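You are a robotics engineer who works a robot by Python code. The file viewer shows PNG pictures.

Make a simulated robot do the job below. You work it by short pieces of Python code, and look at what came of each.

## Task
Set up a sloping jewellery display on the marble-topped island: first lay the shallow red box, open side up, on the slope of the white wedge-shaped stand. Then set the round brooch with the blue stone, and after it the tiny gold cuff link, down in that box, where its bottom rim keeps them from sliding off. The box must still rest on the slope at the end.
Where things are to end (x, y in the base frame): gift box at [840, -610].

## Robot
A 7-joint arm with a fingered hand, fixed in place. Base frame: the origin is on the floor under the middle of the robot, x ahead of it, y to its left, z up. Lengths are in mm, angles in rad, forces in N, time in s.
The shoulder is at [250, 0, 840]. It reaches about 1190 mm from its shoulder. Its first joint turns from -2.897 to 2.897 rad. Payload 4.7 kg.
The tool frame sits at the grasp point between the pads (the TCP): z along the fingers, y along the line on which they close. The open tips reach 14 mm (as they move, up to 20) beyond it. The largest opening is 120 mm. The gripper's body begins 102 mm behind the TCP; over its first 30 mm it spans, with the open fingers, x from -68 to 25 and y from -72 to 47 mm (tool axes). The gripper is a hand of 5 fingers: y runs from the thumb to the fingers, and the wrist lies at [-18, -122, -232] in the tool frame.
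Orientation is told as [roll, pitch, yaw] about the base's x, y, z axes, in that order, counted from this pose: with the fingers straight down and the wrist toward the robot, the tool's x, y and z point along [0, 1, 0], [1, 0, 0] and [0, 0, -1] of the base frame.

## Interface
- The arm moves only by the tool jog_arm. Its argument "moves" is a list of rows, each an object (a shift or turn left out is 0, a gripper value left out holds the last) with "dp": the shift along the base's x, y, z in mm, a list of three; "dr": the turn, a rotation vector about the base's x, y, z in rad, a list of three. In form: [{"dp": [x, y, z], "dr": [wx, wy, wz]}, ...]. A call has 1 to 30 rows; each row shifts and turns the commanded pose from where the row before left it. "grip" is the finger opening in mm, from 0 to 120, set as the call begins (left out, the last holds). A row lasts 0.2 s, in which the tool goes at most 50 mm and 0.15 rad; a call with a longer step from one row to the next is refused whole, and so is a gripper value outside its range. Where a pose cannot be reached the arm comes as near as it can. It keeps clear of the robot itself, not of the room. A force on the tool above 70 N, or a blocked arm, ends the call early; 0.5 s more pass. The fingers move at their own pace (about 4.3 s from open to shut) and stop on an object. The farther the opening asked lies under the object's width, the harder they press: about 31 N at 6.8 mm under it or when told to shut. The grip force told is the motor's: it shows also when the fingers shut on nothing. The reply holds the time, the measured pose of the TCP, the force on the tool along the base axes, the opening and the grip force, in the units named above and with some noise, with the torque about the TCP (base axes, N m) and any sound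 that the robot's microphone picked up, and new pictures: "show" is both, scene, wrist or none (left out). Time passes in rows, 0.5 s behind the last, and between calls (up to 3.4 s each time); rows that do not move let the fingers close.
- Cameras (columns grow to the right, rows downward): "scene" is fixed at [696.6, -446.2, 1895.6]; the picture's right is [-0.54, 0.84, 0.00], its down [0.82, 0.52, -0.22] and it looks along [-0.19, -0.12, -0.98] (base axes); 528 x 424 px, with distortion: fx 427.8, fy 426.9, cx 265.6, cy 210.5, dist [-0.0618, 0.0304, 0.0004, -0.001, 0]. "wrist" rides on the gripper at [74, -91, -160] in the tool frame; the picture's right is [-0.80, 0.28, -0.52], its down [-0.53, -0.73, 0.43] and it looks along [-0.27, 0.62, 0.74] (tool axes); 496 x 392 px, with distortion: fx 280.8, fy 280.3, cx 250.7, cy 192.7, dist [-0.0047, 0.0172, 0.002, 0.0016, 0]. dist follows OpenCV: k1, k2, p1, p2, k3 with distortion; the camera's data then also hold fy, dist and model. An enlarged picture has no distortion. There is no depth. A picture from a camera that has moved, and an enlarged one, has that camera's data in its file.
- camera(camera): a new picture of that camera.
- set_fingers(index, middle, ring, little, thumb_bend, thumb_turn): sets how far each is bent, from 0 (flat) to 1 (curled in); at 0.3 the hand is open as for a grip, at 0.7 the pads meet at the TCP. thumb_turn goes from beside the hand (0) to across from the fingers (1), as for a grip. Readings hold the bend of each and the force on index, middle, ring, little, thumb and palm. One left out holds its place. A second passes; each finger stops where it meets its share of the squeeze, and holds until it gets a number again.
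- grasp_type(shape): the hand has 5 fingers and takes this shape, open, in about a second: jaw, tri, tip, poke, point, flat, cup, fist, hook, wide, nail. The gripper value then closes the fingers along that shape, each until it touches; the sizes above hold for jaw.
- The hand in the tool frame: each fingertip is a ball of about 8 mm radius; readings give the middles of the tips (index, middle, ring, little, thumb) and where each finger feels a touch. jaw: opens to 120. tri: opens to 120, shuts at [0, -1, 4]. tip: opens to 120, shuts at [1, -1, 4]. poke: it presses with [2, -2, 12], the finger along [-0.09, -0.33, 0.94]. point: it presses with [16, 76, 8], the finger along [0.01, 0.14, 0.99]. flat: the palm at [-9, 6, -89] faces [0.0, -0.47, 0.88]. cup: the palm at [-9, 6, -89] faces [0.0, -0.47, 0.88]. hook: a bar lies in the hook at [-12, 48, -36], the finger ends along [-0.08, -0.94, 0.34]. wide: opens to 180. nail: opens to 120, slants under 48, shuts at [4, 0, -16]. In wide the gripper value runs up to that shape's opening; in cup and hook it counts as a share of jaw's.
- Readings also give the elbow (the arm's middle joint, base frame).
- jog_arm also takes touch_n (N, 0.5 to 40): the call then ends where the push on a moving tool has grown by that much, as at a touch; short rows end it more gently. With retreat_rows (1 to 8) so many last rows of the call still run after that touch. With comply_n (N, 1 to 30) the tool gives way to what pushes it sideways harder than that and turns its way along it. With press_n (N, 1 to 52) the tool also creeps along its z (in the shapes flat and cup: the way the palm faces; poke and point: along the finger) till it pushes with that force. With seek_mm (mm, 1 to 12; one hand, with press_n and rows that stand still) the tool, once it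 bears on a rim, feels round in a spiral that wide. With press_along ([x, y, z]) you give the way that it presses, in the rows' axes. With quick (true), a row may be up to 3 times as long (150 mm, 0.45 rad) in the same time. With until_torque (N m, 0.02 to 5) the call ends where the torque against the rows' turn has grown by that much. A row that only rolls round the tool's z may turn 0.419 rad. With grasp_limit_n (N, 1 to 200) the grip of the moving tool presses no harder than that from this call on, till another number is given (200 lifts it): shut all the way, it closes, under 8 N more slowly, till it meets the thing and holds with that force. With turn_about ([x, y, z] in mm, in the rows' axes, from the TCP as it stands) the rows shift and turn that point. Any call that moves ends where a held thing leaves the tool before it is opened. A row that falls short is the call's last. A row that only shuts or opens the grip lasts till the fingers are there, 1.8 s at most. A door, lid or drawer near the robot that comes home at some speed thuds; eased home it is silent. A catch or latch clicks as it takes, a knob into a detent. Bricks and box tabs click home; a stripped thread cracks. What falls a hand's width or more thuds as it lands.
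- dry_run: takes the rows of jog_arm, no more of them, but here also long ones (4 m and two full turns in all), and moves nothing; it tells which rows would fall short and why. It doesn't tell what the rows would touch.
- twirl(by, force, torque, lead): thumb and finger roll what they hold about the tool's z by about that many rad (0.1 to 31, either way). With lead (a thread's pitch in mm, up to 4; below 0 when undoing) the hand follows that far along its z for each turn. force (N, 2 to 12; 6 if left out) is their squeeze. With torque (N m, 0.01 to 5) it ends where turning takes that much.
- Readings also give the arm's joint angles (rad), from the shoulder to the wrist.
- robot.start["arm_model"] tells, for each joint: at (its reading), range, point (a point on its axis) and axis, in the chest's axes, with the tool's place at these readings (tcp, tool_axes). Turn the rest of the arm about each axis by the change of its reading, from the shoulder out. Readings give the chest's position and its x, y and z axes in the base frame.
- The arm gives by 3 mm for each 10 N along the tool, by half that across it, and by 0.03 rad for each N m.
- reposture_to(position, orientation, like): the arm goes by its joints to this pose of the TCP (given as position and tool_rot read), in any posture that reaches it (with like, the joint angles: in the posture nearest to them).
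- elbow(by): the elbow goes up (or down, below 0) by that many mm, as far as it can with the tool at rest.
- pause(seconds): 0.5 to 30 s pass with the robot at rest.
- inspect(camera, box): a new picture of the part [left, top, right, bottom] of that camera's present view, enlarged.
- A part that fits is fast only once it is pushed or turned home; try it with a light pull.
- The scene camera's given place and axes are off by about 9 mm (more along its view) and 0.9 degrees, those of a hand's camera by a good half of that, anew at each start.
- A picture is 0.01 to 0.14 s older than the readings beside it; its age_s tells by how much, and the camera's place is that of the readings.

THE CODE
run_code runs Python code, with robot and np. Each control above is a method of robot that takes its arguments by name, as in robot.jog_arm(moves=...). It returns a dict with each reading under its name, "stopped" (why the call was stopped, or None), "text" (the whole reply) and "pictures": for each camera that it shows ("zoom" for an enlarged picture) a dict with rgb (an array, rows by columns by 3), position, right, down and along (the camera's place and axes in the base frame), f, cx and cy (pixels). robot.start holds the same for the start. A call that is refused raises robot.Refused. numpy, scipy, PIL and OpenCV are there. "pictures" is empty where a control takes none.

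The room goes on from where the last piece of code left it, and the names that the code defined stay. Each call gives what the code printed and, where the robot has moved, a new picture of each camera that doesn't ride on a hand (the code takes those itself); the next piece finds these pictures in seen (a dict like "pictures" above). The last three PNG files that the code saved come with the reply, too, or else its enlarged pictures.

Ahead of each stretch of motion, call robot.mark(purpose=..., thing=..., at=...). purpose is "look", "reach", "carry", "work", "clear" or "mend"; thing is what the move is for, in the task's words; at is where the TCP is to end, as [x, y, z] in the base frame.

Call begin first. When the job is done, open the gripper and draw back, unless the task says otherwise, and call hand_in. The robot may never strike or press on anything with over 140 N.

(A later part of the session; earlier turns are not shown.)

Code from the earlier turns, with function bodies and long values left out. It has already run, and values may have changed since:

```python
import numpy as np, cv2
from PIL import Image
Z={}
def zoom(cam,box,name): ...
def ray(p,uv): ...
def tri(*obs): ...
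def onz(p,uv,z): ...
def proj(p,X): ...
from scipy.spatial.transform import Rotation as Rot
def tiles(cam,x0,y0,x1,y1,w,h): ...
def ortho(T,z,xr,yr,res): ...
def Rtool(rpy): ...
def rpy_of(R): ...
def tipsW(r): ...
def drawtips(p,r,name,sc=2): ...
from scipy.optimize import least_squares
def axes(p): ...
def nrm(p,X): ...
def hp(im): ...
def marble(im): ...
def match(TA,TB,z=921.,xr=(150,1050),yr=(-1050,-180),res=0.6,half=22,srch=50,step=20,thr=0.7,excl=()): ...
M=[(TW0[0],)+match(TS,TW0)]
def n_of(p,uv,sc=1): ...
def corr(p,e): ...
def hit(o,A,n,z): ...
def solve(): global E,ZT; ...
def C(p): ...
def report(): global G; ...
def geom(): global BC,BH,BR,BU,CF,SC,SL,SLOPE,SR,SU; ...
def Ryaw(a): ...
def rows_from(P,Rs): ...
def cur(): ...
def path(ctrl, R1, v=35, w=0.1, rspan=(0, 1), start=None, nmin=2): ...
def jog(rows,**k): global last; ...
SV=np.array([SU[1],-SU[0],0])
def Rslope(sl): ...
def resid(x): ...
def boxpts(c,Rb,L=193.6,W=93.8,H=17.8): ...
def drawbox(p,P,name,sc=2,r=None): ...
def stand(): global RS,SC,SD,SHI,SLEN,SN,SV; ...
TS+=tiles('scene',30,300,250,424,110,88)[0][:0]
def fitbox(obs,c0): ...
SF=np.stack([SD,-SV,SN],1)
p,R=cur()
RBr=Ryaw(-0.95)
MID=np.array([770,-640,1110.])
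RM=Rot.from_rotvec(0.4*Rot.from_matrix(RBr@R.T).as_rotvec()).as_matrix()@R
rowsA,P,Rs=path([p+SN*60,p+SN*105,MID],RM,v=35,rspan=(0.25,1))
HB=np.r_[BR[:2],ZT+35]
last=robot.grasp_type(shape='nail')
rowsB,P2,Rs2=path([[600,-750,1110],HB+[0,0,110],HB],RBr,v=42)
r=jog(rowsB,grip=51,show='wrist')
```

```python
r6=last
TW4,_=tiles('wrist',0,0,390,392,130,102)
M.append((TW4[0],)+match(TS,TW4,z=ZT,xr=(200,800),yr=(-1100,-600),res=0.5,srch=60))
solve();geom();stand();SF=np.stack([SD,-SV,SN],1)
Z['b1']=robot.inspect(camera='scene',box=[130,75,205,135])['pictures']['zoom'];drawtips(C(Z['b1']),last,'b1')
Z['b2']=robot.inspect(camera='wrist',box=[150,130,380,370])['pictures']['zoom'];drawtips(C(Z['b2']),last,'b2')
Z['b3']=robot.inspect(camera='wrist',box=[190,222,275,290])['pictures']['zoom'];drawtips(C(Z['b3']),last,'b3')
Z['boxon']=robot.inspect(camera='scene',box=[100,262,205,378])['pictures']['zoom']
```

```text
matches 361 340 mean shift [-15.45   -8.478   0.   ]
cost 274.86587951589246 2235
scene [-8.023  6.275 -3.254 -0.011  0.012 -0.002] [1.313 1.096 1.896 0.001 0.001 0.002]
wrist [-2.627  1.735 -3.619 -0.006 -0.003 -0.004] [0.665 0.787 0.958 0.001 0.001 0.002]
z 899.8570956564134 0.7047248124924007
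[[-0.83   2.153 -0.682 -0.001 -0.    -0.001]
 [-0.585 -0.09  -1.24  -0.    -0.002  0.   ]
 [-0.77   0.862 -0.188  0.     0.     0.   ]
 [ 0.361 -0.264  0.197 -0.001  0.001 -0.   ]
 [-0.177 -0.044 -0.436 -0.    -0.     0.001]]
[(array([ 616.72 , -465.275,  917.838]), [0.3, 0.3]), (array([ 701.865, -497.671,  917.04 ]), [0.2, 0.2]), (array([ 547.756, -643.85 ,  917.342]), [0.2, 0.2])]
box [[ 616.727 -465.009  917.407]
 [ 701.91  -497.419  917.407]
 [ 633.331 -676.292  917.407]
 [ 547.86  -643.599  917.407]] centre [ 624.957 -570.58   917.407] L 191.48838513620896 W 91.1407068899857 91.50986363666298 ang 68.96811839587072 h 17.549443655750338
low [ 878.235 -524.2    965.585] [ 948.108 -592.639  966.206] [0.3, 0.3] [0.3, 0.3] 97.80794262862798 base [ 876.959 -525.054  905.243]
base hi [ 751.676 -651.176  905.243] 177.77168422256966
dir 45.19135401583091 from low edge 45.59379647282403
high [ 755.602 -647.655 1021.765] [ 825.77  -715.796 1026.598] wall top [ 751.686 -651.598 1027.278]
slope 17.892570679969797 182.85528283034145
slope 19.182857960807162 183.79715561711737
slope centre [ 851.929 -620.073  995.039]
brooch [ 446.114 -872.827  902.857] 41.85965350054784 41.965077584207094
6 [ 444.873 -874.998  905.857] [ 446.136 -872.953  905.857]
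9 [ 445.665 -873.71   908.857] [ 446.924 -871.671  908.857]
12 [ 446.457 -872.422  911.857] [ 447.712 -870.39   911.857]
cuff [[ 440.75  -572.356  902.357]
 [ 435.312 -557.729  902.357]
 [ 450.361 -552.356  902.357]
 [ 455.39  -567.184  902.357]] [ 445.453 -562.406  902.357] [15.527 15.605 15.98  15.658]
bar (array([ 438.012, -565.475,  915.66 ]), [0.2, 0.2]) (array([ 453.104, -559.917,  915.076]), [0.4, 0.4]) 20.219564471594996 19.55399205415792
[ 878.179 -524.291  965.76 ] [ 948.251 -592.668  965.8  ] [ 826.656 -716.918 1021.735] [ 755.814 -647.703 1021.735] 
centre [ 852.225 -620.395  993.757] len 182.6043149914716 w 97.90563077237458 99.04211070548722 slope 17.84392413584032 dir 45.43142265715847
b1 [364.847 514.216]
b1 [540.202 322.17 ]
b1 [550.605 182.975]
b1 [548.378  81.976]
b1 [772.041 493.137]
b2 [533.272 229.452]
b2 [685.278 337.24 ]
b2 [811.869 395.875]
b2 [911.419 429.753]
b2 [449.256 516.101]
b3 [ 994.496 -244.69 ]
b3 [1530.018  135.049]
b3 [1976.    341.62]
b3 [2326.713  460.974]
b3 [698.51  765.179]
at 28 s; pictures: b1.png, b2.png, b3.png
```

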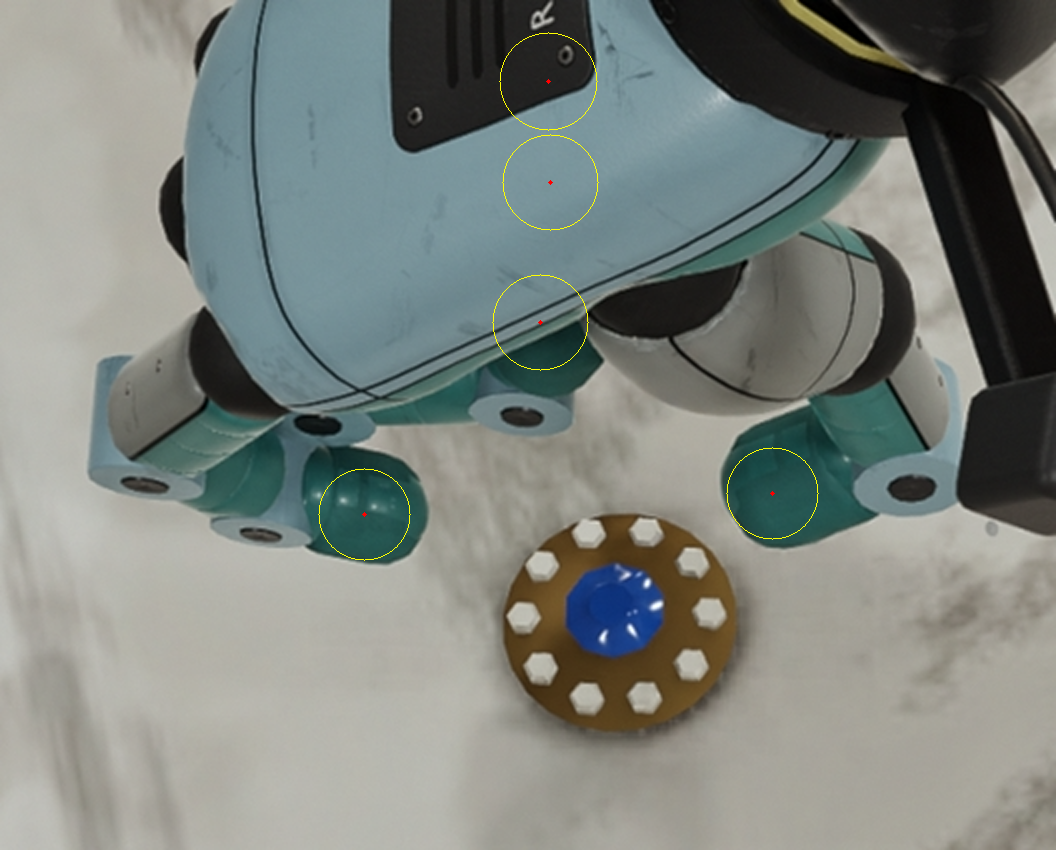

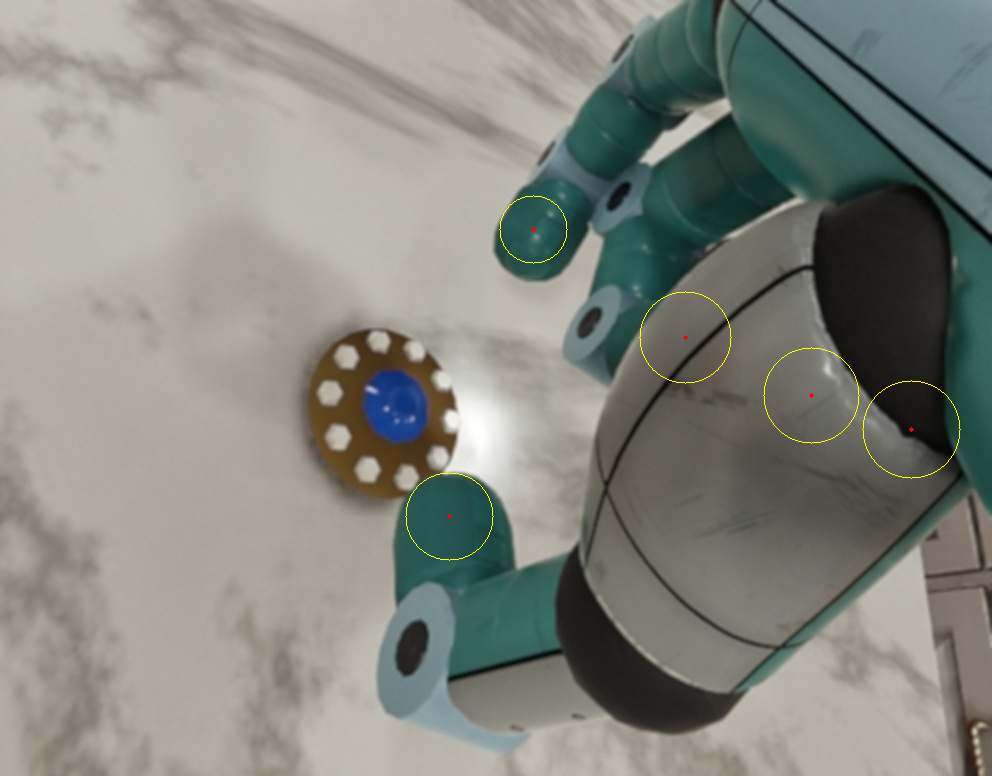

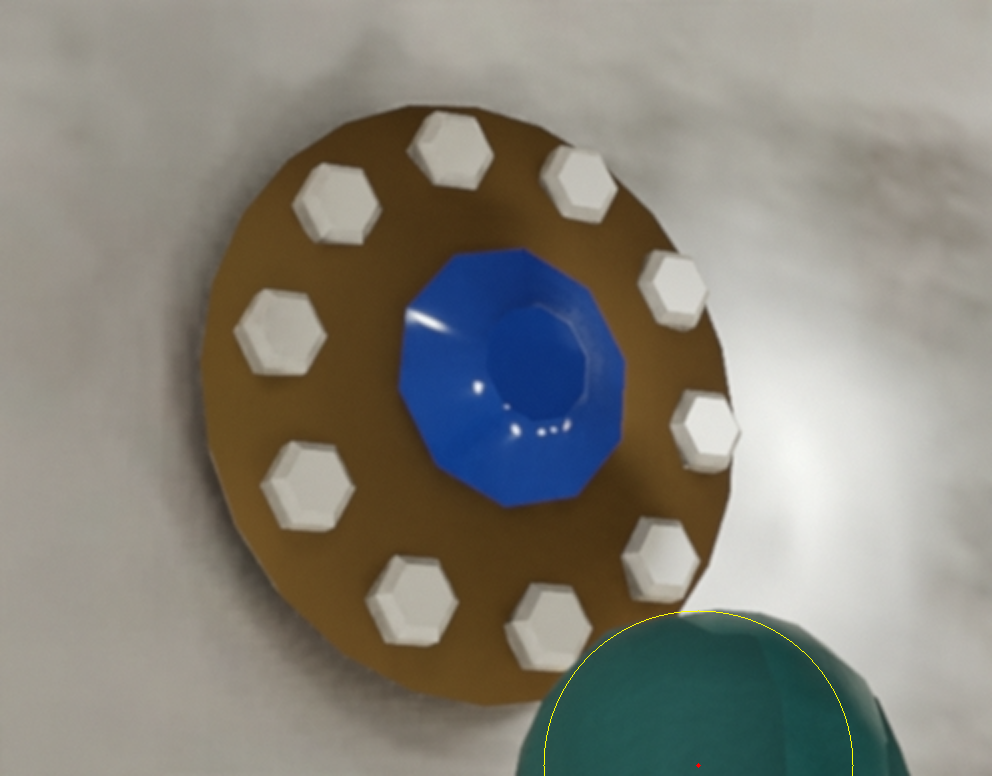

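```python
p,R=cur()
def h(uv): return ((uv[0]+.5)/2-.5,(uv[1]+.5)/2-.5)
for n,a,b,c in [('stone top',(609,601),'b3',(539,364)),('disc',(620,622),'b3',(470,405)),('pearl',(586,697),'b3',(340,204)),('pearl2',(644,696),'b3',(284,331)),('thumbIP',(912,488),'b2',(412,647)),('idxDIP',(260,534),'b2',(547,154)),('idxPIP',(145,485),'b2',(623,48)),('thumb tip',(779,490),'b2',(452,526)),('idx tip',(374,510),'b2',(534,241))]:
    X,e=tri((C(Z['b1']),h(a)),(C(Z[b]),h(c)));print(n,X,e,'tool',(X-p)@R)
print((TW4[0]['position']-p)@R)
Image.fromarray(Z['boxon']['rgb']).resize((1056,850),Image.LANCZOS).save('a.png')
```

```text
stone top [ 446.221 -873.354  911.326] [0.1, 0.1] tool [ 1.157  0.513 26.872]
disc [ 445.817 -873.733  900.832] [0.1, 0.1] tool [ 0.64   0.554 37.368]
pearl [ 462.254 -868.268  906.671] [0.1, 0.1] tool [17.161  5.721 31.495]
pearl2 [ 456.485 -859.752  906.755] [0.2, 0.2] tool [17.443 -4.562 31.379]
thumbIP [ 414.983 -820.057  962.455] [0.1, 0.1] tool [  6.719 -60.846 -24.458]
idxDIP [ 480.255 -910.677  956.986] [0.1, 0.1] tool [  6.894  50.818 -18.654]
idxPIP [ 490.174 -918.01   984.93 ] [0.1, 0.1] tool [ 10.59   62.643 -46.575]
thumb tip [ 423.996 -843.589  951.206] [0.3, 0.3] tool [  0.348 -36.508 -13.116]
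idx tip [ 464.033 -900.94   948.661] [0.2, 0.2] tool [ -0.578  33.421 -10.359]
[  73.155  -90.569 -158.593]
at 28 s; pictures: a.png
```

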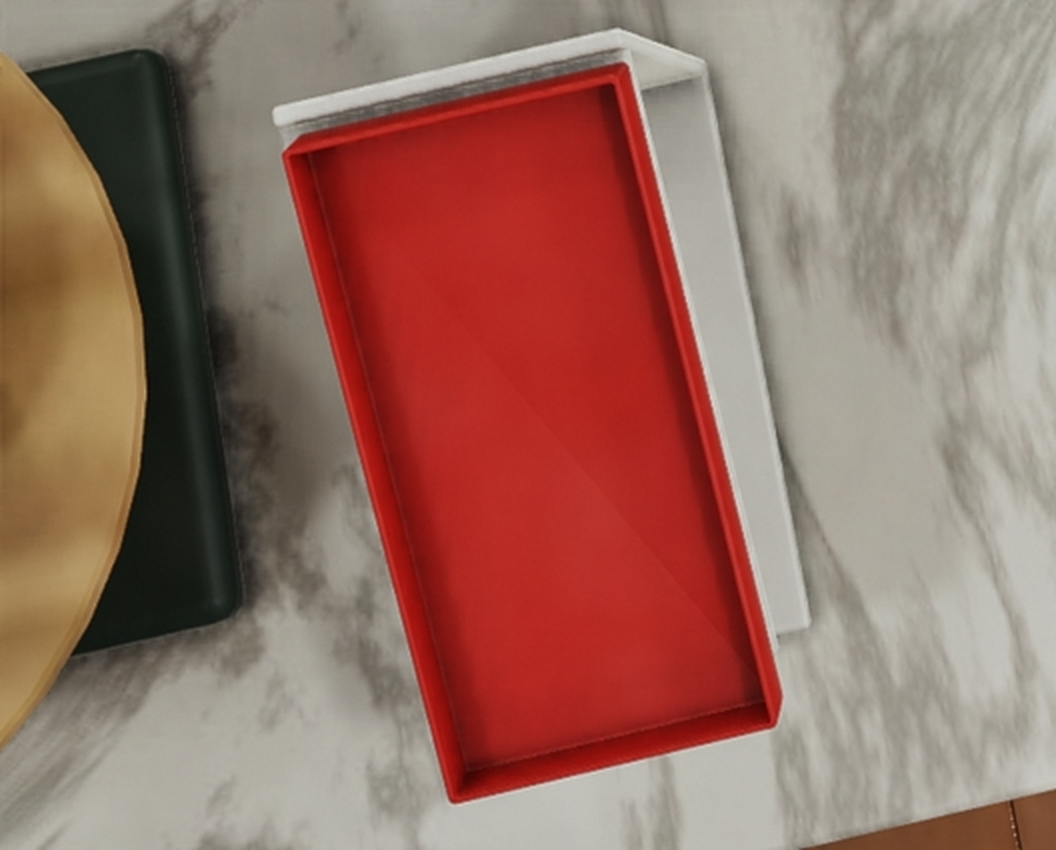

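```python
def fitbox2(obs):
    global BO,BF
    def f(x):
        Rb=SF@Rot.from_euler('z',x[2]).as_matrix();out=[]
        for pic,uv,(a,b) in obs:
            X=SC+SF@[x[0],x[1],x[3]]+Rb@[a*191.5/2,b*91.3/2,17.55];o,d=ray(C(pic),uv);out.append(np.cross(X-o,d))
        return np.r_[np.concatenate(out),x[3]*0.5]
    q=least_squares(f,[8,2,0,0]);x=q.x
    BF=SF@Rot.from_euler('z',x[2]).as_matrix();BO=SC+SF@[x[0],x[1],x[3]]
    print('box in slope frame',x[[0,1,3]],np.degrees(x[2]),'res',np.linalg.norm(q.fun[:-1].reshape(-1,3),axis=1),'centre',BO+9*SN)
BOBS=[(Z['boxon'],h(uv),ab) for uv,ab in [((287,154),(-1,-1)),((616,80),(-1,1)),((773,723),(1,1)),((453,799),(1,-1))]]
fitbox2(BOBS)
def Rin(phi): return BF@Rot.from_euler('z',np.radians(phi)).as_matrix()@np.diag([1,-1,-1.])
p,R=cur()
for phi in (58,65,75):
    Rp=Rin(phi);q=BO+BF@[40,-7,2]
    Rt=Rp@Rot.from_euler('x',-0.3).as_matrix()
    rows,P,Rs=path([p+[0,0,150],[600,-700,1150],q+SN*150+[-40,0,0],q+SN*35],Rp,v=45,rspan=(0.1,0.9))
    rows+=rows_from([q+SN*35,q,q+SN,q+SN+Rp[:,1]*38,q+SN*80+Rp[:,1]*38],[Rp,Rp,Rt,Rt,Rt])
    print(phi,len(rows),rpy_of(Rp),rpy_of(Rt),robot.dry_run(moves=rows)['text'])
```

```text
box in slope frame [ 7.86   2.209 -0.095] -0.1448943611803603 res [0.286 0.274 0.254 0.282] centre [ 857.817 -611.571  999.825]
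Traceback (most recent call last):
  File "code31", line 21, in <module>
    print(phi,len(rows),rpy_of(Rp),rpy_of(Rt),robot.dry_run(moves=rows)['text'])
                                              ~~~~~~~~~~~~~^^^^^^^^^^^^
Refused: the rows must be a list of 1 to 30 entries
at 28 s; pictures: none, as the robot has not moved
```

```python
for phi in (55,62,70,-58):
    Rp=Rin(phi);q=BO+BF@[40,-7,2]
    Rt=Rp@Rot.from_euler('x',-0.3*np.sign(phi)).as_matrix()
    rows,P,Rs=path([p+[0,0,150],[600,-700,1150],q+SN*150+[-40,0,0],q+SN*35],Rp,v=45,rspan=(0.1,0.9))
    idx=list(range(0,len(P)-1,2))
    u=Rp[:,1]*38*np.sign(phi)
    rows=rows_from([P[i] for i in idx]+[q+SN*35,q,q+SN*9,q+SN*9+u,q+SN*80+u],[Rs[i] for i in idx]+[Rp,Rp,Rt,Rt,Rt])
    print(phi,len(rows),rpy_of(Rp),rpy_of(Rt),robot.dry_run(moves=rows)['text'])
```

```text
55 17 [-0.183  0.253  0.156] [-0.177 -0.042  0.21 ] every row is in reach
fingertips at the last pose, as now bent (base frame): [[974.0, -557.0, 1057.0], [935.0, -569.0, 1101.0], [935.0, -587.0, 1114.0], [935.0, -598.0, 1124.0], [907.0, -571.0, 1057.0]]
62 19 [-0.151  0.274  0.281] [-0.145 -0.023  0.325] would fall short: row 11, 12, 13, 14, 15 (row 11: the arm is stretched; short by 17.0 mm and 0.035 rad; another posture of the arm reaches the last pose)
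fingertips at the last pose, as now bent (base frame): [[972.0, -549.0, 1056.0], [936.0, -567.0, 1101.0], [939.0, -585.0, 1113.0], [940.0, -596.0, 1123.0], [907.0, -571.0, 1057.0]]
70 19 [-0.11   0.292  0.425] [-0.106 -0.006  0.458] would fall short: row 10, 11, 12, 13, 14, 15, 16, 19 (row 10: the arm is stretched; short by 19.0 mm and 0.052 rad; no clear posture reaches the last pose from here; it does with the tool turned by [-0.175, -0.489, 0.035] rad about the base axes)
fingertips at the last pose, as now bent (base frame): [[969.0, -540.0, 1055.0], [937.0, -564.0, 1100.0], [942.0, -582.0, 1112.0], [945.0, -593.0, 1121.0], [907.0, -571.0, 1057.0]]
-58 15 [-0.168 -0.263 -1.77 ] [-0.163  0.033 -1.82 ] would fall short: row 15 (row 15: the arm is stretched; short by 24.0 mm and 0.0 rad; no clear posture reaches the last pose from here; it does with the tool turned by [-0.122, -0.506, -0.017] rad about the base axes)
fingertips at the last pose, as now bent (base frame): [[908.0, -571.0, 1054.0], [912.0, -533.0, 1101.0], [896.0, -527.0, 1114.0], [886.0, -522.0, 1124.0], [925.0, -504.0, 1059.0]]
at 28 s; pictures: scene
```

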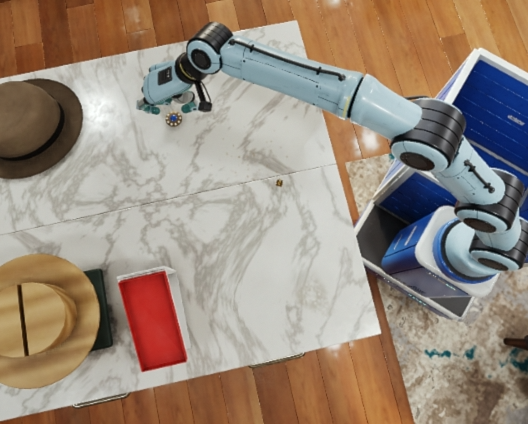

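```python
p,R=cur()
robot.mark(purpose='reach',thing='round brooch with the blue stone',at=[446.0,-874.0,899.0])
sh=R@np.array([0,1.1,0])
st=[5,8,8,6,4,3,2,1.5,1.5,1.5,1.5,1.5];fr=[.3,.4,.3]+[0]*9
rows=[dict(dp=[float(v) for v in np.array([0,0,-a])+sh*b]) for a,b in zip(st,fr)]
r=jog(rows,touch_n=2)
Z['b1']=robot.inspect(camera='scene',box=[135,85,210,145])['pictures']['zoom'];drawtips(C(Z['b1']),last,'b1')
Z['b2']=robot.inspect(camera='wrist',box=[170,160,360,340])['pictures']['zoom'];drawtips(C(Z['b2']),last,'b2')
```

```text
time_s: 30.7
position: [446.3, -872.9, 897.0]
tool_rot: [-0.003, -0.003, -0.948]
ft_force: [-0.6, 0.8, 1.0]
ft_torque: [-0.05, -0.01, -0.02]
grip_width: 50.8
gripper_force: 0.1
shape: nail
bend: [0.61, 0.93, 0.95, 0.96, 0.42, 1.0]
finger forces: [0.7, 0.0, 0.1, 0.0, 0.0, 0.1]
fingertips: [[0.6, 34.2, -12.5], [-10.6, -4.6, -55.7], [-30.0, -8.6, -65.9], [-43.4, -10.1, -74.3], [1.5, -35.4, -13.8]]
touch: [[4.9, 31.0, -3.0], -, -, -, -]
joint angles: [1.438, 0.606, 0.18, 0.988, 0.41, 0.805, -0.693]
elbow: [292.5, -338.4, 1181.2]
joints allow a turn about the tool's z of: [1.92, -0.698]
chest position: [257.8, -13.2, 842.2]
chest axes: [[1.0, 0.0001, -0.0083], [0.0, 0.9999, 0.0149], [0.0083, -0.0149, 0.9999]]
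stopped in row 12: the force on the tool changed by as much as was asked; the commanded pose now lies on the row's line, as far along as the tool got
b1 [349.309 478.112]
b1 [518.633 301.396]
b1 [528.931 168.145]
b1 [527.055  71.655]
b1 [740.291 461.728]
b2 [546.434 178.331]
b2 [747.124 319.655]
b2 [917.682 398.254]
b2 [1051.871  443.64 ]
b2 [430.387 560.738]
at 31 s; pictures: scene, b1.png, b2.png
```

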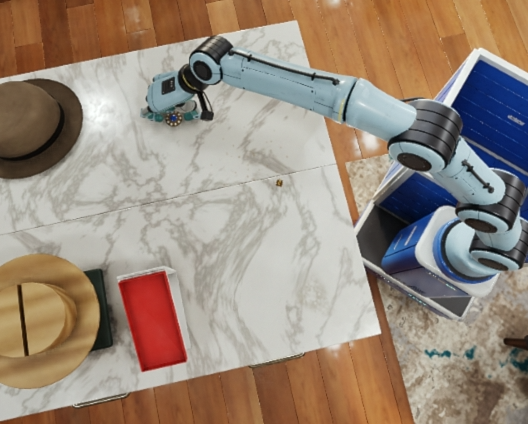

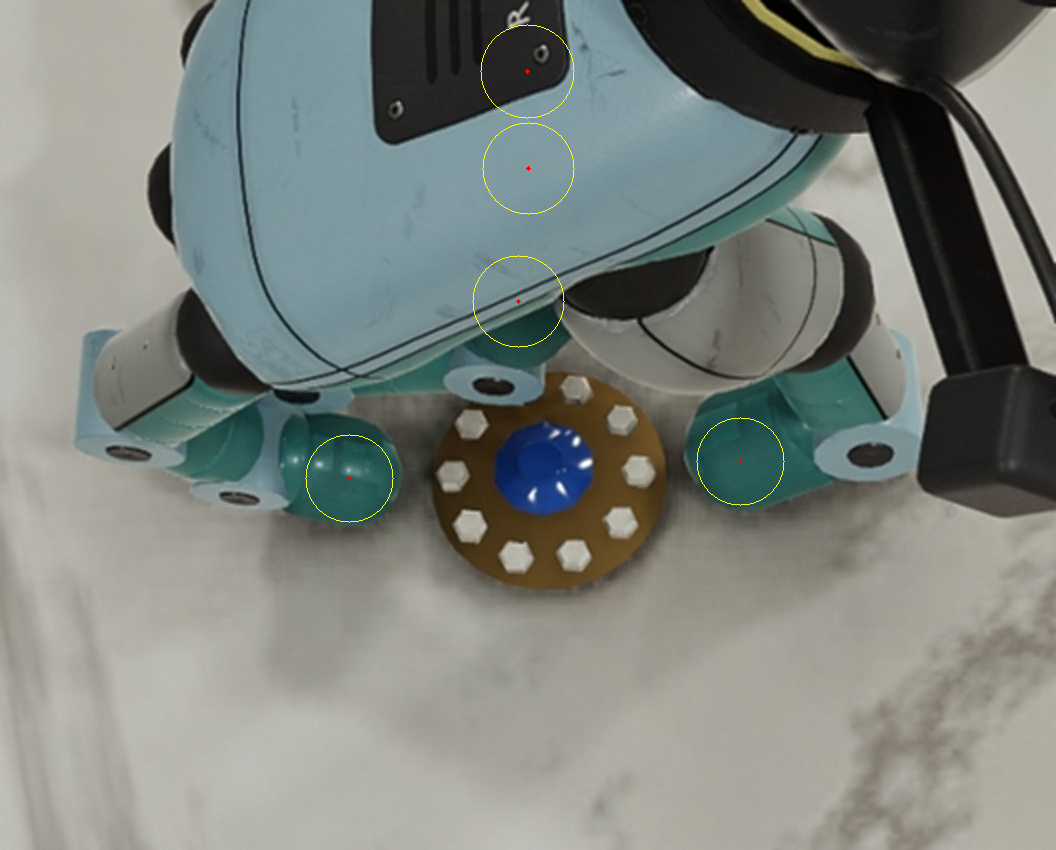

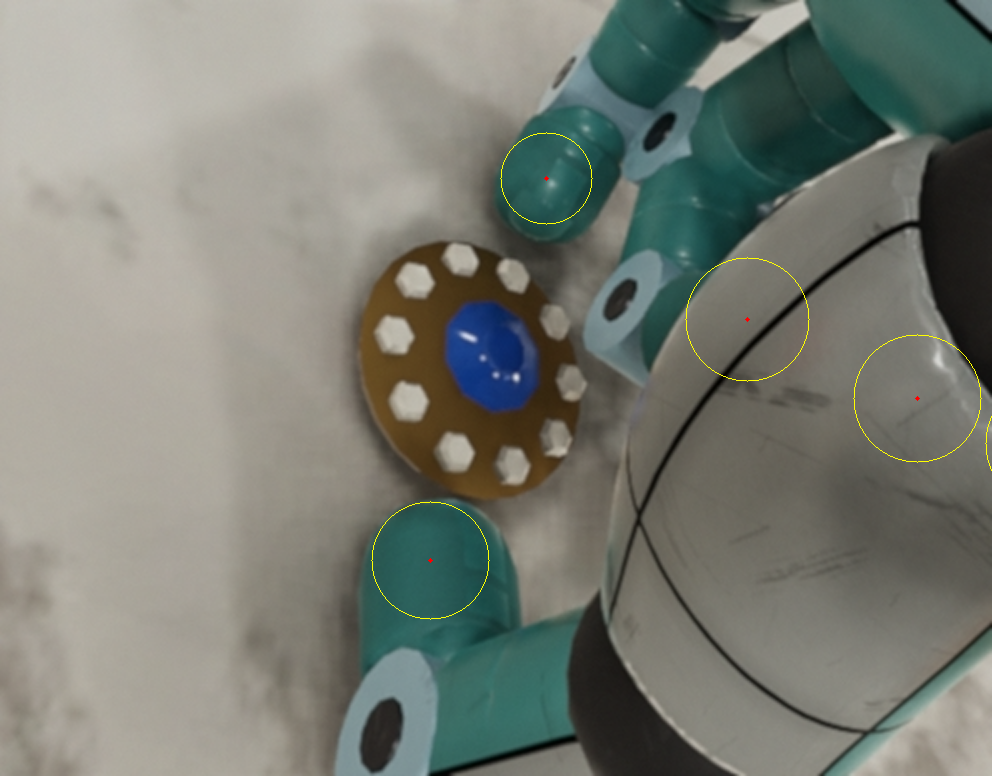

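```python
r=jog([dict(dp=[0,0,0])]*3,grip=0,grasp_limit_n=5,press_n=3)
Z['b1']=robot.inspect(camera='scene',box=[135,85,210,145])['pictures']['zoom'];drawtips(C(Z['b1']),last,'b1')
Z['b2']=robot.inspect(camera='wrist',box=[190,185,340,320])['pictures']['zoom'];drawtips(C(Z['b2']),last,'b2')
```

```text
time_s: 32.9
position: [447.6, -873.7, 895.5]
tool_rot: [-0.005, -0.005, -0.948]
ft_force: [-0.5, -0.1, 4.5]
mean force: [-0.65, -0.39, 3.85]
ft_torque: [-0.04, -0.05, 0.04]
grip_width: 32.7
gripper_force: 5.6
shape: nail
bend: [0.71, 0.99, 1.0, 1.0, 0.48, 1.0]
finger forces: [8.0, 0.1, 0.0, 0.1, 6.7, 0.0]
fingertips: [[1.5, 23.9, -15.0], [-9.8, -4.5, -67.4], [-29.8, -7.5, -75.0], [-43.7, -8.2, -82.7], [2.3, -27.0, -15.8]]
touch: [[2.2, 19.9, -7.8], -, -, -, [2.6, -20.8, -8.1]]
joint angles: [1.438, 0.606, 0.182, 0.988, 0.412, 0.799, -0.695]
elbow: [292.5, -338.4, 1181.2]
joints allow a turn about the tool's z of: [1.92, -0.698]
chest position: [257.7, -13.1, 842.2]
chest axes: [[1.0, 0.0001, -0.0083], [0.0001, 0.9999, 0.0148], [0.0083, -0.0148, 0.9999]]
b1 [398.435 481.333]
b1 [498.54 283.2 ]
b1 [506.022 152.711]
b1 [500.114  54.906]
b1 [684.95  470.688]
b2 [544.166 151.982]
b2 [904.686 245.867]
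b2 [1126.482  357.   ]
b2 [1309.198  415.725]
b2 [427.969 525.311]
at 33 s; pictures: scene, b1.png, b2.png
```

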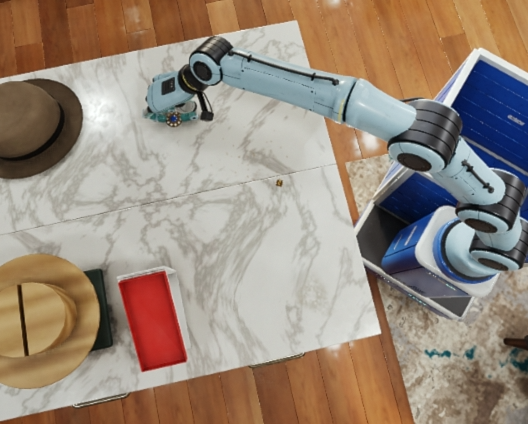

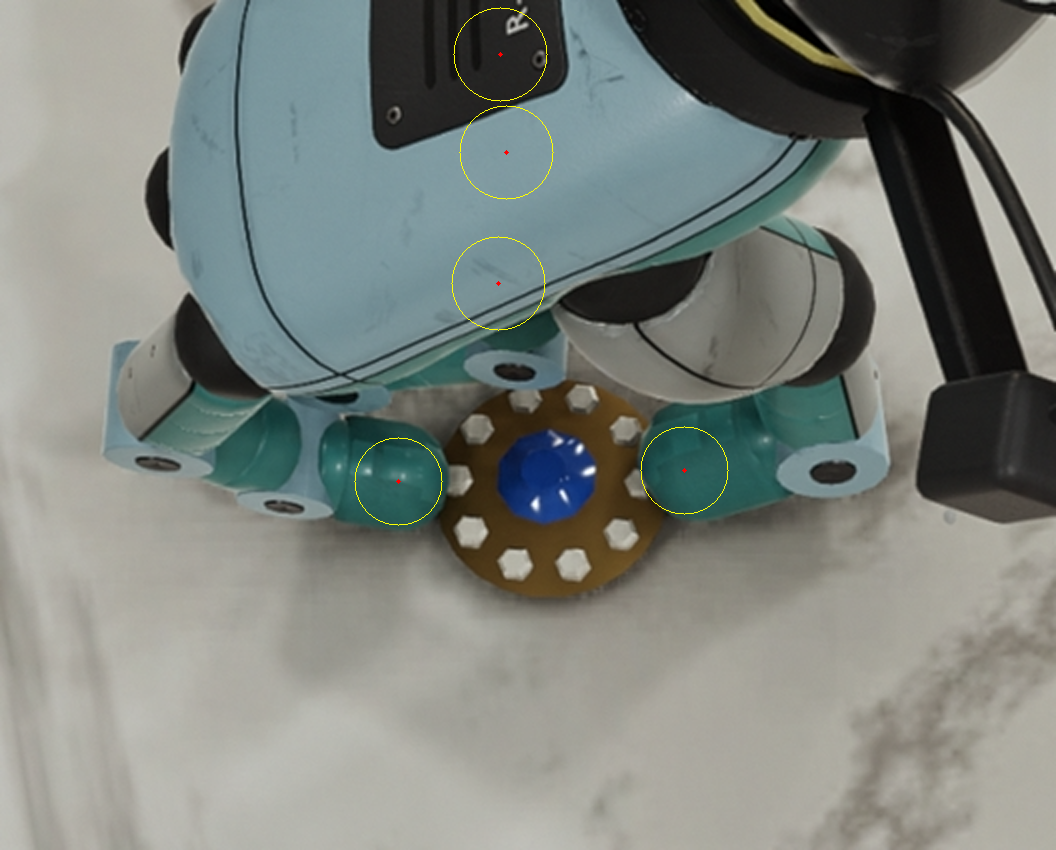

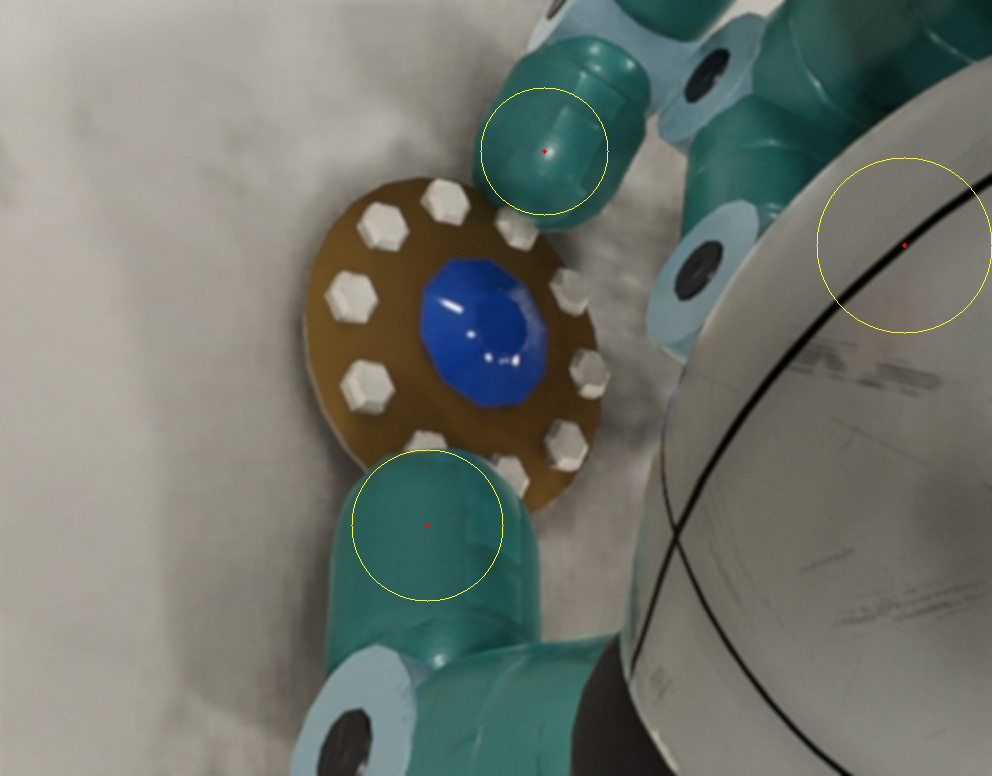

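```python
q=BO+BF@[45,-7,-2]
robot.mark(purpose='carry',thing='round brooch with the blue stone',at=[float(v) for v in q])
r=jog([dict(dp=[0,0,a]) for a in (5,8,8,8)])
Z['b1']=robot.inspect(camera='scene',box=[130,78,205,138])['pictures']['zoom'];drawtips(C(Z['b1']),last,'b1')
Z['b2']=robot.inspect(camera='wrist',box=[170,160,350,330])['pictures']['zoom'];drawtips(C(Z['b2']),last,'b2')
```

```text
time_s: 34.1
position: [446.9, -873.5, 922.6]
tool_rot: [-0.005, -0.001, -0.948]
ft_force: [0.7, 0.2, -0.8]
ft_torque: [-0.01, -0.03, -0.02]
grip_width: 32.4
gripper_force: 5.3
shape: nail
bend: [0.71, 0.99, 1.0, 1.0, 0.48, 1.0]
finger forces: [6.2, 0.0, 0.0, 0.1, 5.7, 0.0]
fingertips: [[1.7, 25.4, -14.2], [-9.8, -4.5, -67.4], [-28.7, -7.4, -76.2], [-43.7, -7.8, -82.3], [2.3, -27.0, -15.8]]
touch: [[1.4, 19.7, -6.9], -, -, -, [1.8, -22.2, -8.4]]
joint angles: [1.438, 0.609, 0.154, 0.956, 0.389, 0.853, -0.665]
elbow: [295.3, -338.6, 1185.9]
joints allow a turn about the tool's z of: [1.745, -0.698]
chest position: [257.8, -13.2, 842.2]
chest axes: [[1.0, 0.0002, -0.0084], [0.0, 0.9999, 0.015], [0.0084, -0.015, 0.9999]]
b1 [429.514 516.018]
b1 [536.789 305.81 ]
b1 [542.073 174.339]
b1 [535.812  72.306]
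b1 [730.344 501.201]
b2 [559.107 225.564]
b2 [847.42  304.031]
b2 [1024.991  383.138]
b2 [1163.252  435.527]
b2 [470.112 526.022]
at 34 s; pictures: scene, b1.png, b2.png
```

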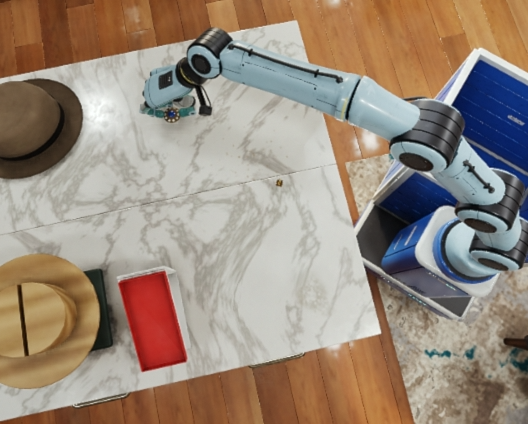

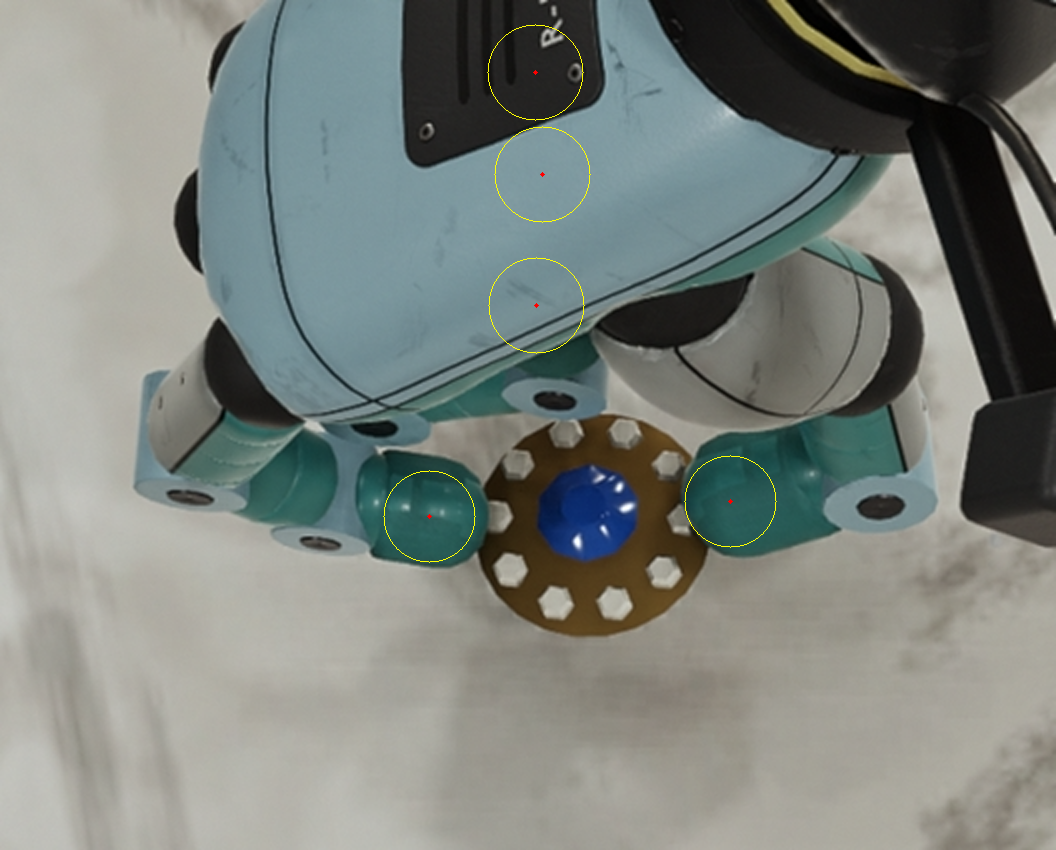

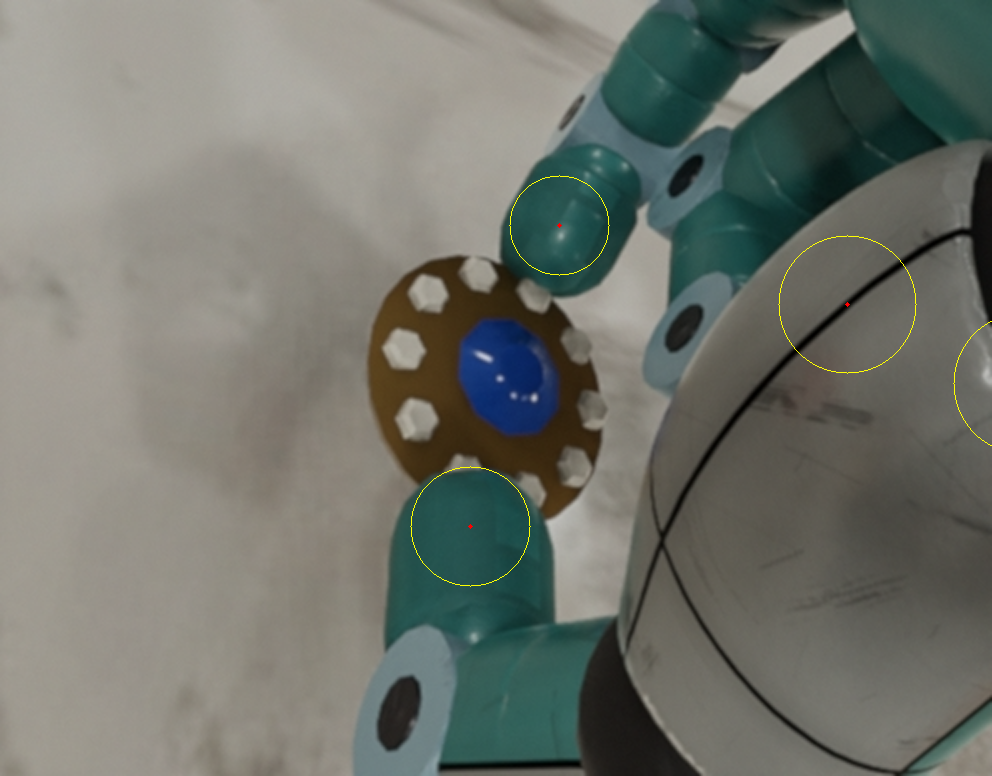

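```python
r7=last
TW5,_=tiles('wrist',0,0,390,392,130,102)
M.append((TW5[0],)+match(TS,TW5,z=ZT,xr=(200,800),yr=(-1100,-600),res=0.5,srch=60))
ZP=[(900.0,0.5)]
solve();stand();SF=np.stack([SD,-SV,SN],1);fitbox2(BOBS)
p,R=cur()
for n,a,c in [('stone top',(584,501),(521,368)),('disc',(593,524),(487,388)),('pearl',(555,602),(429,293)),('pearl2',(614,603),(405,349)),('pearl7',(565,433),(593,410)),('pearl8',(625,432),(576,467)),('thumbIP',(881,506),(399,713)),('idxDIP',(320,543),(572,113))]:
    X,e=tri((C(Z['b1']),h(a)),(C(Z['b2']),h(c)));print(n,X,e,'tool',(X-p)@R)
def caps(op=0):
    A=[([1.2,24.5+op,-13.8+.2*op],[0,43+op*.9,-19.5],9.8),([2.0,-27.5-op,-15.3+.2*op],[-1.5,-54-op*.8,-22.5],11.0),([0,43+op*.9,-19.5],[2,57+op*.6,-46],10)]
    return np.array([np.r_[np.array(a)*(1-t)+np.array(b)*t,rad] for a,b,rad in A for t in np.linspace(0,1,8)])
IL,IW,OL,OW,RH,FL=94.4,44.3,97.1,47.0,17.8,2.7
WALLS=[((IL,-OW,0),(OL,OW,RH)),((-OL,-OW,0),(-IL,OW,RH)),((-OL,IW,0),(OL,OW,RH)),((-OL,-OW,0),(OL,-IW,RH))]
def clear(pw,Rw,cp):
    L=(pw+cp[:,:3]@Rw.T-BO)@BF
    d=[(np.linalg.norm(L-np.clip(L,a,b),axis=1)-cp[:,3]).min() for a,b in WALLS]
    return np.array([d[0],d[2],d[3],(L[:,2]-cp[:,3]-FL).min()])
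BRT=np.array([1.6,-0.8,-4.8])
for phi in (52,55,58,62):
    Rp=Rin(phi);best=None
    for u in np.arange(60,30,-1.):
        c=[(clear(BO+BF@[u,v,FL]-Rp@BRT,Rp,caps(3))[:3].min(),v) for v in np.arange(-15,5,.5)]
        m,v=max(c)
        if u in (52,50,48,46): print(phi,u,v,round(m,1))
```

```text
matches 328 314 mean shift [-14.81  -9.24   0.  ]
cost 290.63410149837165 2869
scene [-7.937  6.257 -3.413 -0.011  0.012 -0.002] [1.249 1.047 1.828 0.001 0.001 0.002]
wrist [-2.564  1.627 -3.932 -0.005 -0.003 -0.004] [0.637 0.747 0.848 0.001 0.001 0.002]
z 900.1618043514279 0.472284285562275
[[-0.774  2.121 -0.522 -0.001 -0.    -0.001]
 [-0.557 -0.091 -1.154 -0.001 -0.002  0.   ]
 [-0.734  0.856 -0.11   0.     0.     0.   ]
 [ 0.458 -0.156  0.284 -0.001  0.001 -0.   ]
 [-0.164 -0.046 -0.379 -0.    -0.001  0.001]
 [ 0.05  -0.32  -0.546  0.001  0.001 -0.   ]]
[ 878.125 -524.213  966.056] [ 948.19  -592.577  966.1  ] [ 826.62  -716.814 1022.028] [ 755.784 -647.612 1022.028] 
centre [ 852.18  -620.304  994.053] len 182.5770424730477 w 97.89133258108237 99.02815146880468 slope 17.84507953570175 dir 45.43423218167768
box in slope frame [ 7.867  2.204 -0.118] -0.14497019713954956 res [0.286 0.278 0.255 0.288] centre [ 857.775 -611.483 1000.097]
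stone top [ 447.292 -870.866  939.417] [0.3, 0.3] tool [  1.771  -1.894 -16.828]
disc [ 447.031 -871.729  928.972] [0.2, 0.2] tool [ 1.108 -1.356 -6.378]
pearl [ 463.532 -867.102  933.443] [0.1, 0.1] tool [ 17.187   4.515 -10.925]
pearl2 [ 458.038 -858.528  933.297] [0.1, 0.1] tool [ 17.726  -5.653 -10.791]
pearl7 [ 436.452 -884.065  933.21 ] [0.2, 0.2] tool [-14.702   2.498 -10.534]
pearl8 [ 431.002 -874.876  934.196] [0.1, 0.1] tool [-13.773  -8.144 -11.536]
thumbIP [ 421.753 -824.839  945.809] [0.1, 0.1] tool [  7.843 -54.17  -23.303]
idxDIP [ 478.631 -903.678  942.2  ] [0.1, 0.1] tool [  8.072  43.04  -19.598]
52 52.0 -6.5 -3.9
52 50.0 1.5 -2.1
52 48.0 0.5 -0.3
52 46.0 -0.5 1.6
55 52.0 -6.5 -5.1
55 50.0 1.5 -3.5
55 48.0 3.5 -1.7
55 46.0 2.5 0.1
58 52.0 -6.5 -6.2
58 50.0 1.5 -4.7
58 48.0 3.5 -3.0
58 46.0 2.5 -1.2
62 52.0 -15.0 -7.9
62 50.0 -1.5 -5.9
62 48.0 3.5 -4.5
62 46.0 -12.5 -2.8
at 34 s; pictures: 191_zoom.png, 192_zoom.png, 193_zoom.png
```

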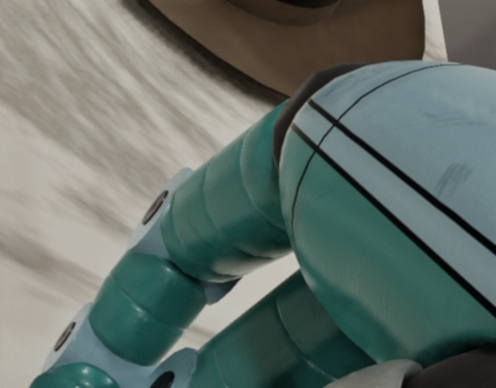

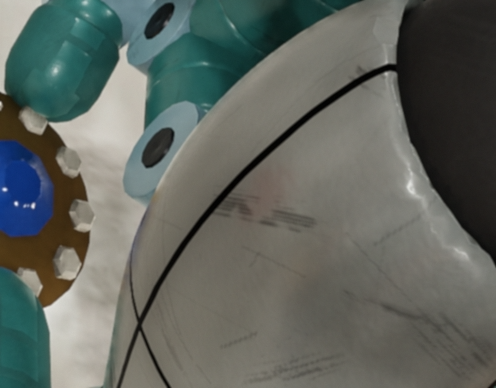

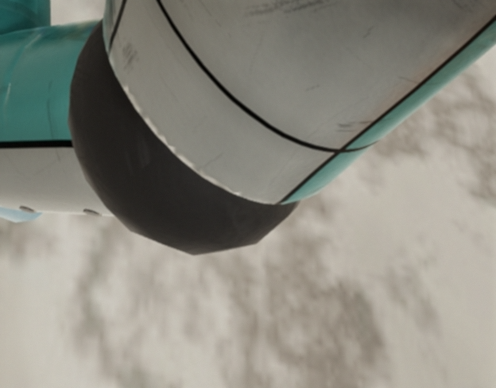

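```python
BRT=np.array([1.4,-1.3,-4.8])
RP=Rin(54);PB=BO+BF@[43,-3.5,FL]-RP@BRT
print(PB,clear(PB,RP,caps(3)))
p,R=cur()
rows,P,Rs=path([p+[10,15,140],[600,-720,1150],PB+SN*170+[-60,-30,0],PB+SN*28],RP,v=36,w=0.09,rspan=(0.08,0.92))
for a,b in zip(P,Rs): print(a,clear(a,b,caps(0)),((a-BO)@BF))
print(robot.dry_run(moves=rows)['text'])
```

```text
[ 888.177 -588.464  976.288] [ 2.967  6.948  1.674 -1.4  ]
[ 446.9 -873.5  922.6] [ 552.107  380.958  392.435 -210.562] [-428.668  107.777 -210.327]
[ 447.293 -872.944  927.273] [ 551.276  379.692  391.229 -205.908] [-429.461  107.886 -205.674]
[ 448.524 -871.394  937.233] [ 549.1    376.197  388.311 -195.823] [-430.64   108.093 -195.589]
[ 451.188 -868.383  951.087] [ 545.093  370.165  383.395 -181.406] [-431.064  108.307 -181.171]
[ 456.012 -863.362  967.772] [ 538.605  361.415  376.002 -163.39 ] [-429.55   108.398 -163.156]
[ 463.651 -855.914  986.184] [ 529.474  349.994  364.516 -142.501] [-425.039  108.193 -142.361]
[ 474.527 -845.883 1005.202] [ 517.298  334.589  348.995 -119.706] [-416.797  107.505 -119.729]
[ 488.753 -833.396 1023.835] [501.654 314.929 329.855 -95.979] [-404.533  106.162  -96.207]
[ 506.181 -818.782 1041.324] [480.734 292.236 307.458 -72.155] [-388.335  104.042  -72.621]
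[ 526.489 -802.461 1057.165] [456.911 266.793 282.403 -48.885] [-368.548  101.077  -49.612]
[ 549.279 -784.867 1071.05 ] [430.255 238.868 254.922 -26.656] [-345.639   97.244  -27.653]
[ 574.126 -766.407 1082.805] [400.968 209.475 225.402  -5.834] [-320.113   92.561   -7.09 ]
[ 600.604 -747.448 1092.335] [369.704 178.448 195.804  13.271] [-292.475   87.07    11.814]
[ 628.292 -728.323 1099.587] [337.618 147.869 167.305  30.151] [-263.217   80.839   28.847]
[ 656.775 -709.332 1104.531] [305.308 119.356 140.643  45.022] [-232.81    73.949   43.824]
[ 685.638 -690.754 1107.144] [273.301  95.188 116.831  57.718] [-201.714   66.502   56.574]
[ 714.461 -672.85  1107.407] [242.068  77.515  98.867  68.068] [-170.379   58.61    66.931]
[ 742.812 -655.872 1105.294] [212.006  67.402  89.504  75.895] [-139.26    50.404   74.723]
[ 770.234 -640.073 1100.787] [183.426  68.961  88.42   81.015] [-108.826   42.031   79.779]
[ 796.229 -625.712 1093.87 ] [156.541  68.451  86.753  83.239] [-79.581  33.662  81.92 ]
[ 820.242 -613.059 1084.567] [131.463  67.297  82.76   82.397] [-52.09   25.503  80.991]
[ 841.642 -602.403 1072.995] [108.218  63.704  76.253  78.341] [-27.003  17.797  76.904]
[ 859.74  -594.019 1059.488] [86.807 57.959 67.286 71.121] [-5.071 10.842 69.77 ]
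[ 873.909 -588.083 1044.782] [67.455 50.515 56.302 61.414] [12.94   4.959 60.114]
[ 883.86  -584.515 1030.133] [50.625 42.407 44.38  50.389] [26.507  0.407 49.089]
[ 889.949 -582.856 1017.172] [36.719 34.673 33.301 39.723] [35.679 -2.743 38.423]
[ 893.081 -582.379 1007.528] [26.75  28.294 24.836 31.32 ] [41.055 -4.626 30.02 ]
[ 894.198 -582.35  1002.94 ] [22.096 25.109 20.781 27.2  ] [43.229 -5.397 25.9  ]
every row is in reach
fingertips at the last pose, as now bent (base frame): [[921.0, -574.0, 1010.0], [907.0, -578.0, 1070.0], [909.0, -595.0, 1082.0], [913.0, -608.0, 1092.0], [872.0, -580.0, 1025.0]]
at 34 s; pictures: scene
```

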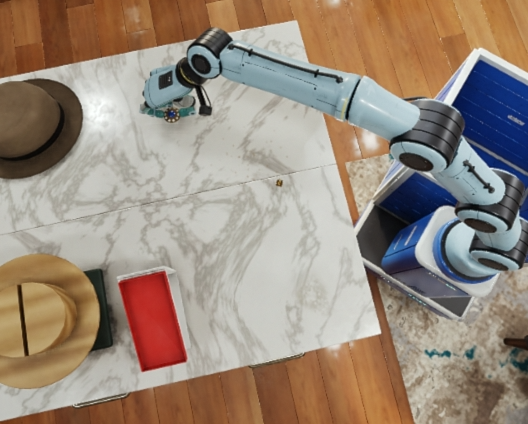

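```python
PB=BO+BF@[42.5,-1.2,FL]-RP@BRT
robot.mark(purpose='carry',thing='round brooch with the blue stone',at=[float(v) for v in PB])
rows,P,Rs=path([p+[10,15,140],[600,-720,1150],PB+SN*170+[-60,-30,0],PB+SN*26],RP,v=38,w=0.10,rspan=(0.08,0.92))
r=jog(rows,show='wrist');print(P[-1],rpy_of(RP))
drawbox(C(r['pictures']['wrist']),boxpts(BO,BF),'w',r=last)
Z['b1']=robot.inspect(camera='scene',box=[105,275,215,385])['pictures']['zoom'];drawbox(C(Z['b1']),boxpts(BO,BF),'b1',r=last)
```

```text
time_s: 39.6
position: [892.5, -581.8, 1000.6]
tool_rot: [-0.179, 0.253, 0.137]
ft_force: [-0.3, -0.2, 0.0]
ft_torque: [0.01, 0.0, 0.0]
grip_width: 32.4
gripper_force: 5.1
shape: nail
bend: [0.71, 0.99, 1.0, 1.0, 0.48, 1.0]
finger forces: [6.2, 0.1, 0.0, 0.1, 6.3, 0.0]
fingertips: [[1.7, 25.4, -14.2], [-9.8, -4.5, -67.4], [-29.7, -6.0, -76.0], [-43.7, -7.8, -82.3], [2.3, -27.0, -15.8]]
touch: [[1.4, 19.7, -6.4], -, -, -, [3.5, -20.7, -8.0]]
joint angles: [0.768, 0.754, 0.021, 0.654, 0.218, 1.337, -0.998]
elbow: [516.6, -256.8, 1161.6]
joints allow a turn about the tool's z of: [2.269, 0.0]
chest position: [257.9, -13.2, 842.2]
chest axes: [[1.0, 0.0001, -0.0084], [0.0, 0.9999, 0.0149], [0.0084, -0.0149, 0.9999]]
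[ 891.798 -581.507 1001.188] [-0.188  0.25   0.138]
at 40 s; pictures: scene, w.png, b1.png
```

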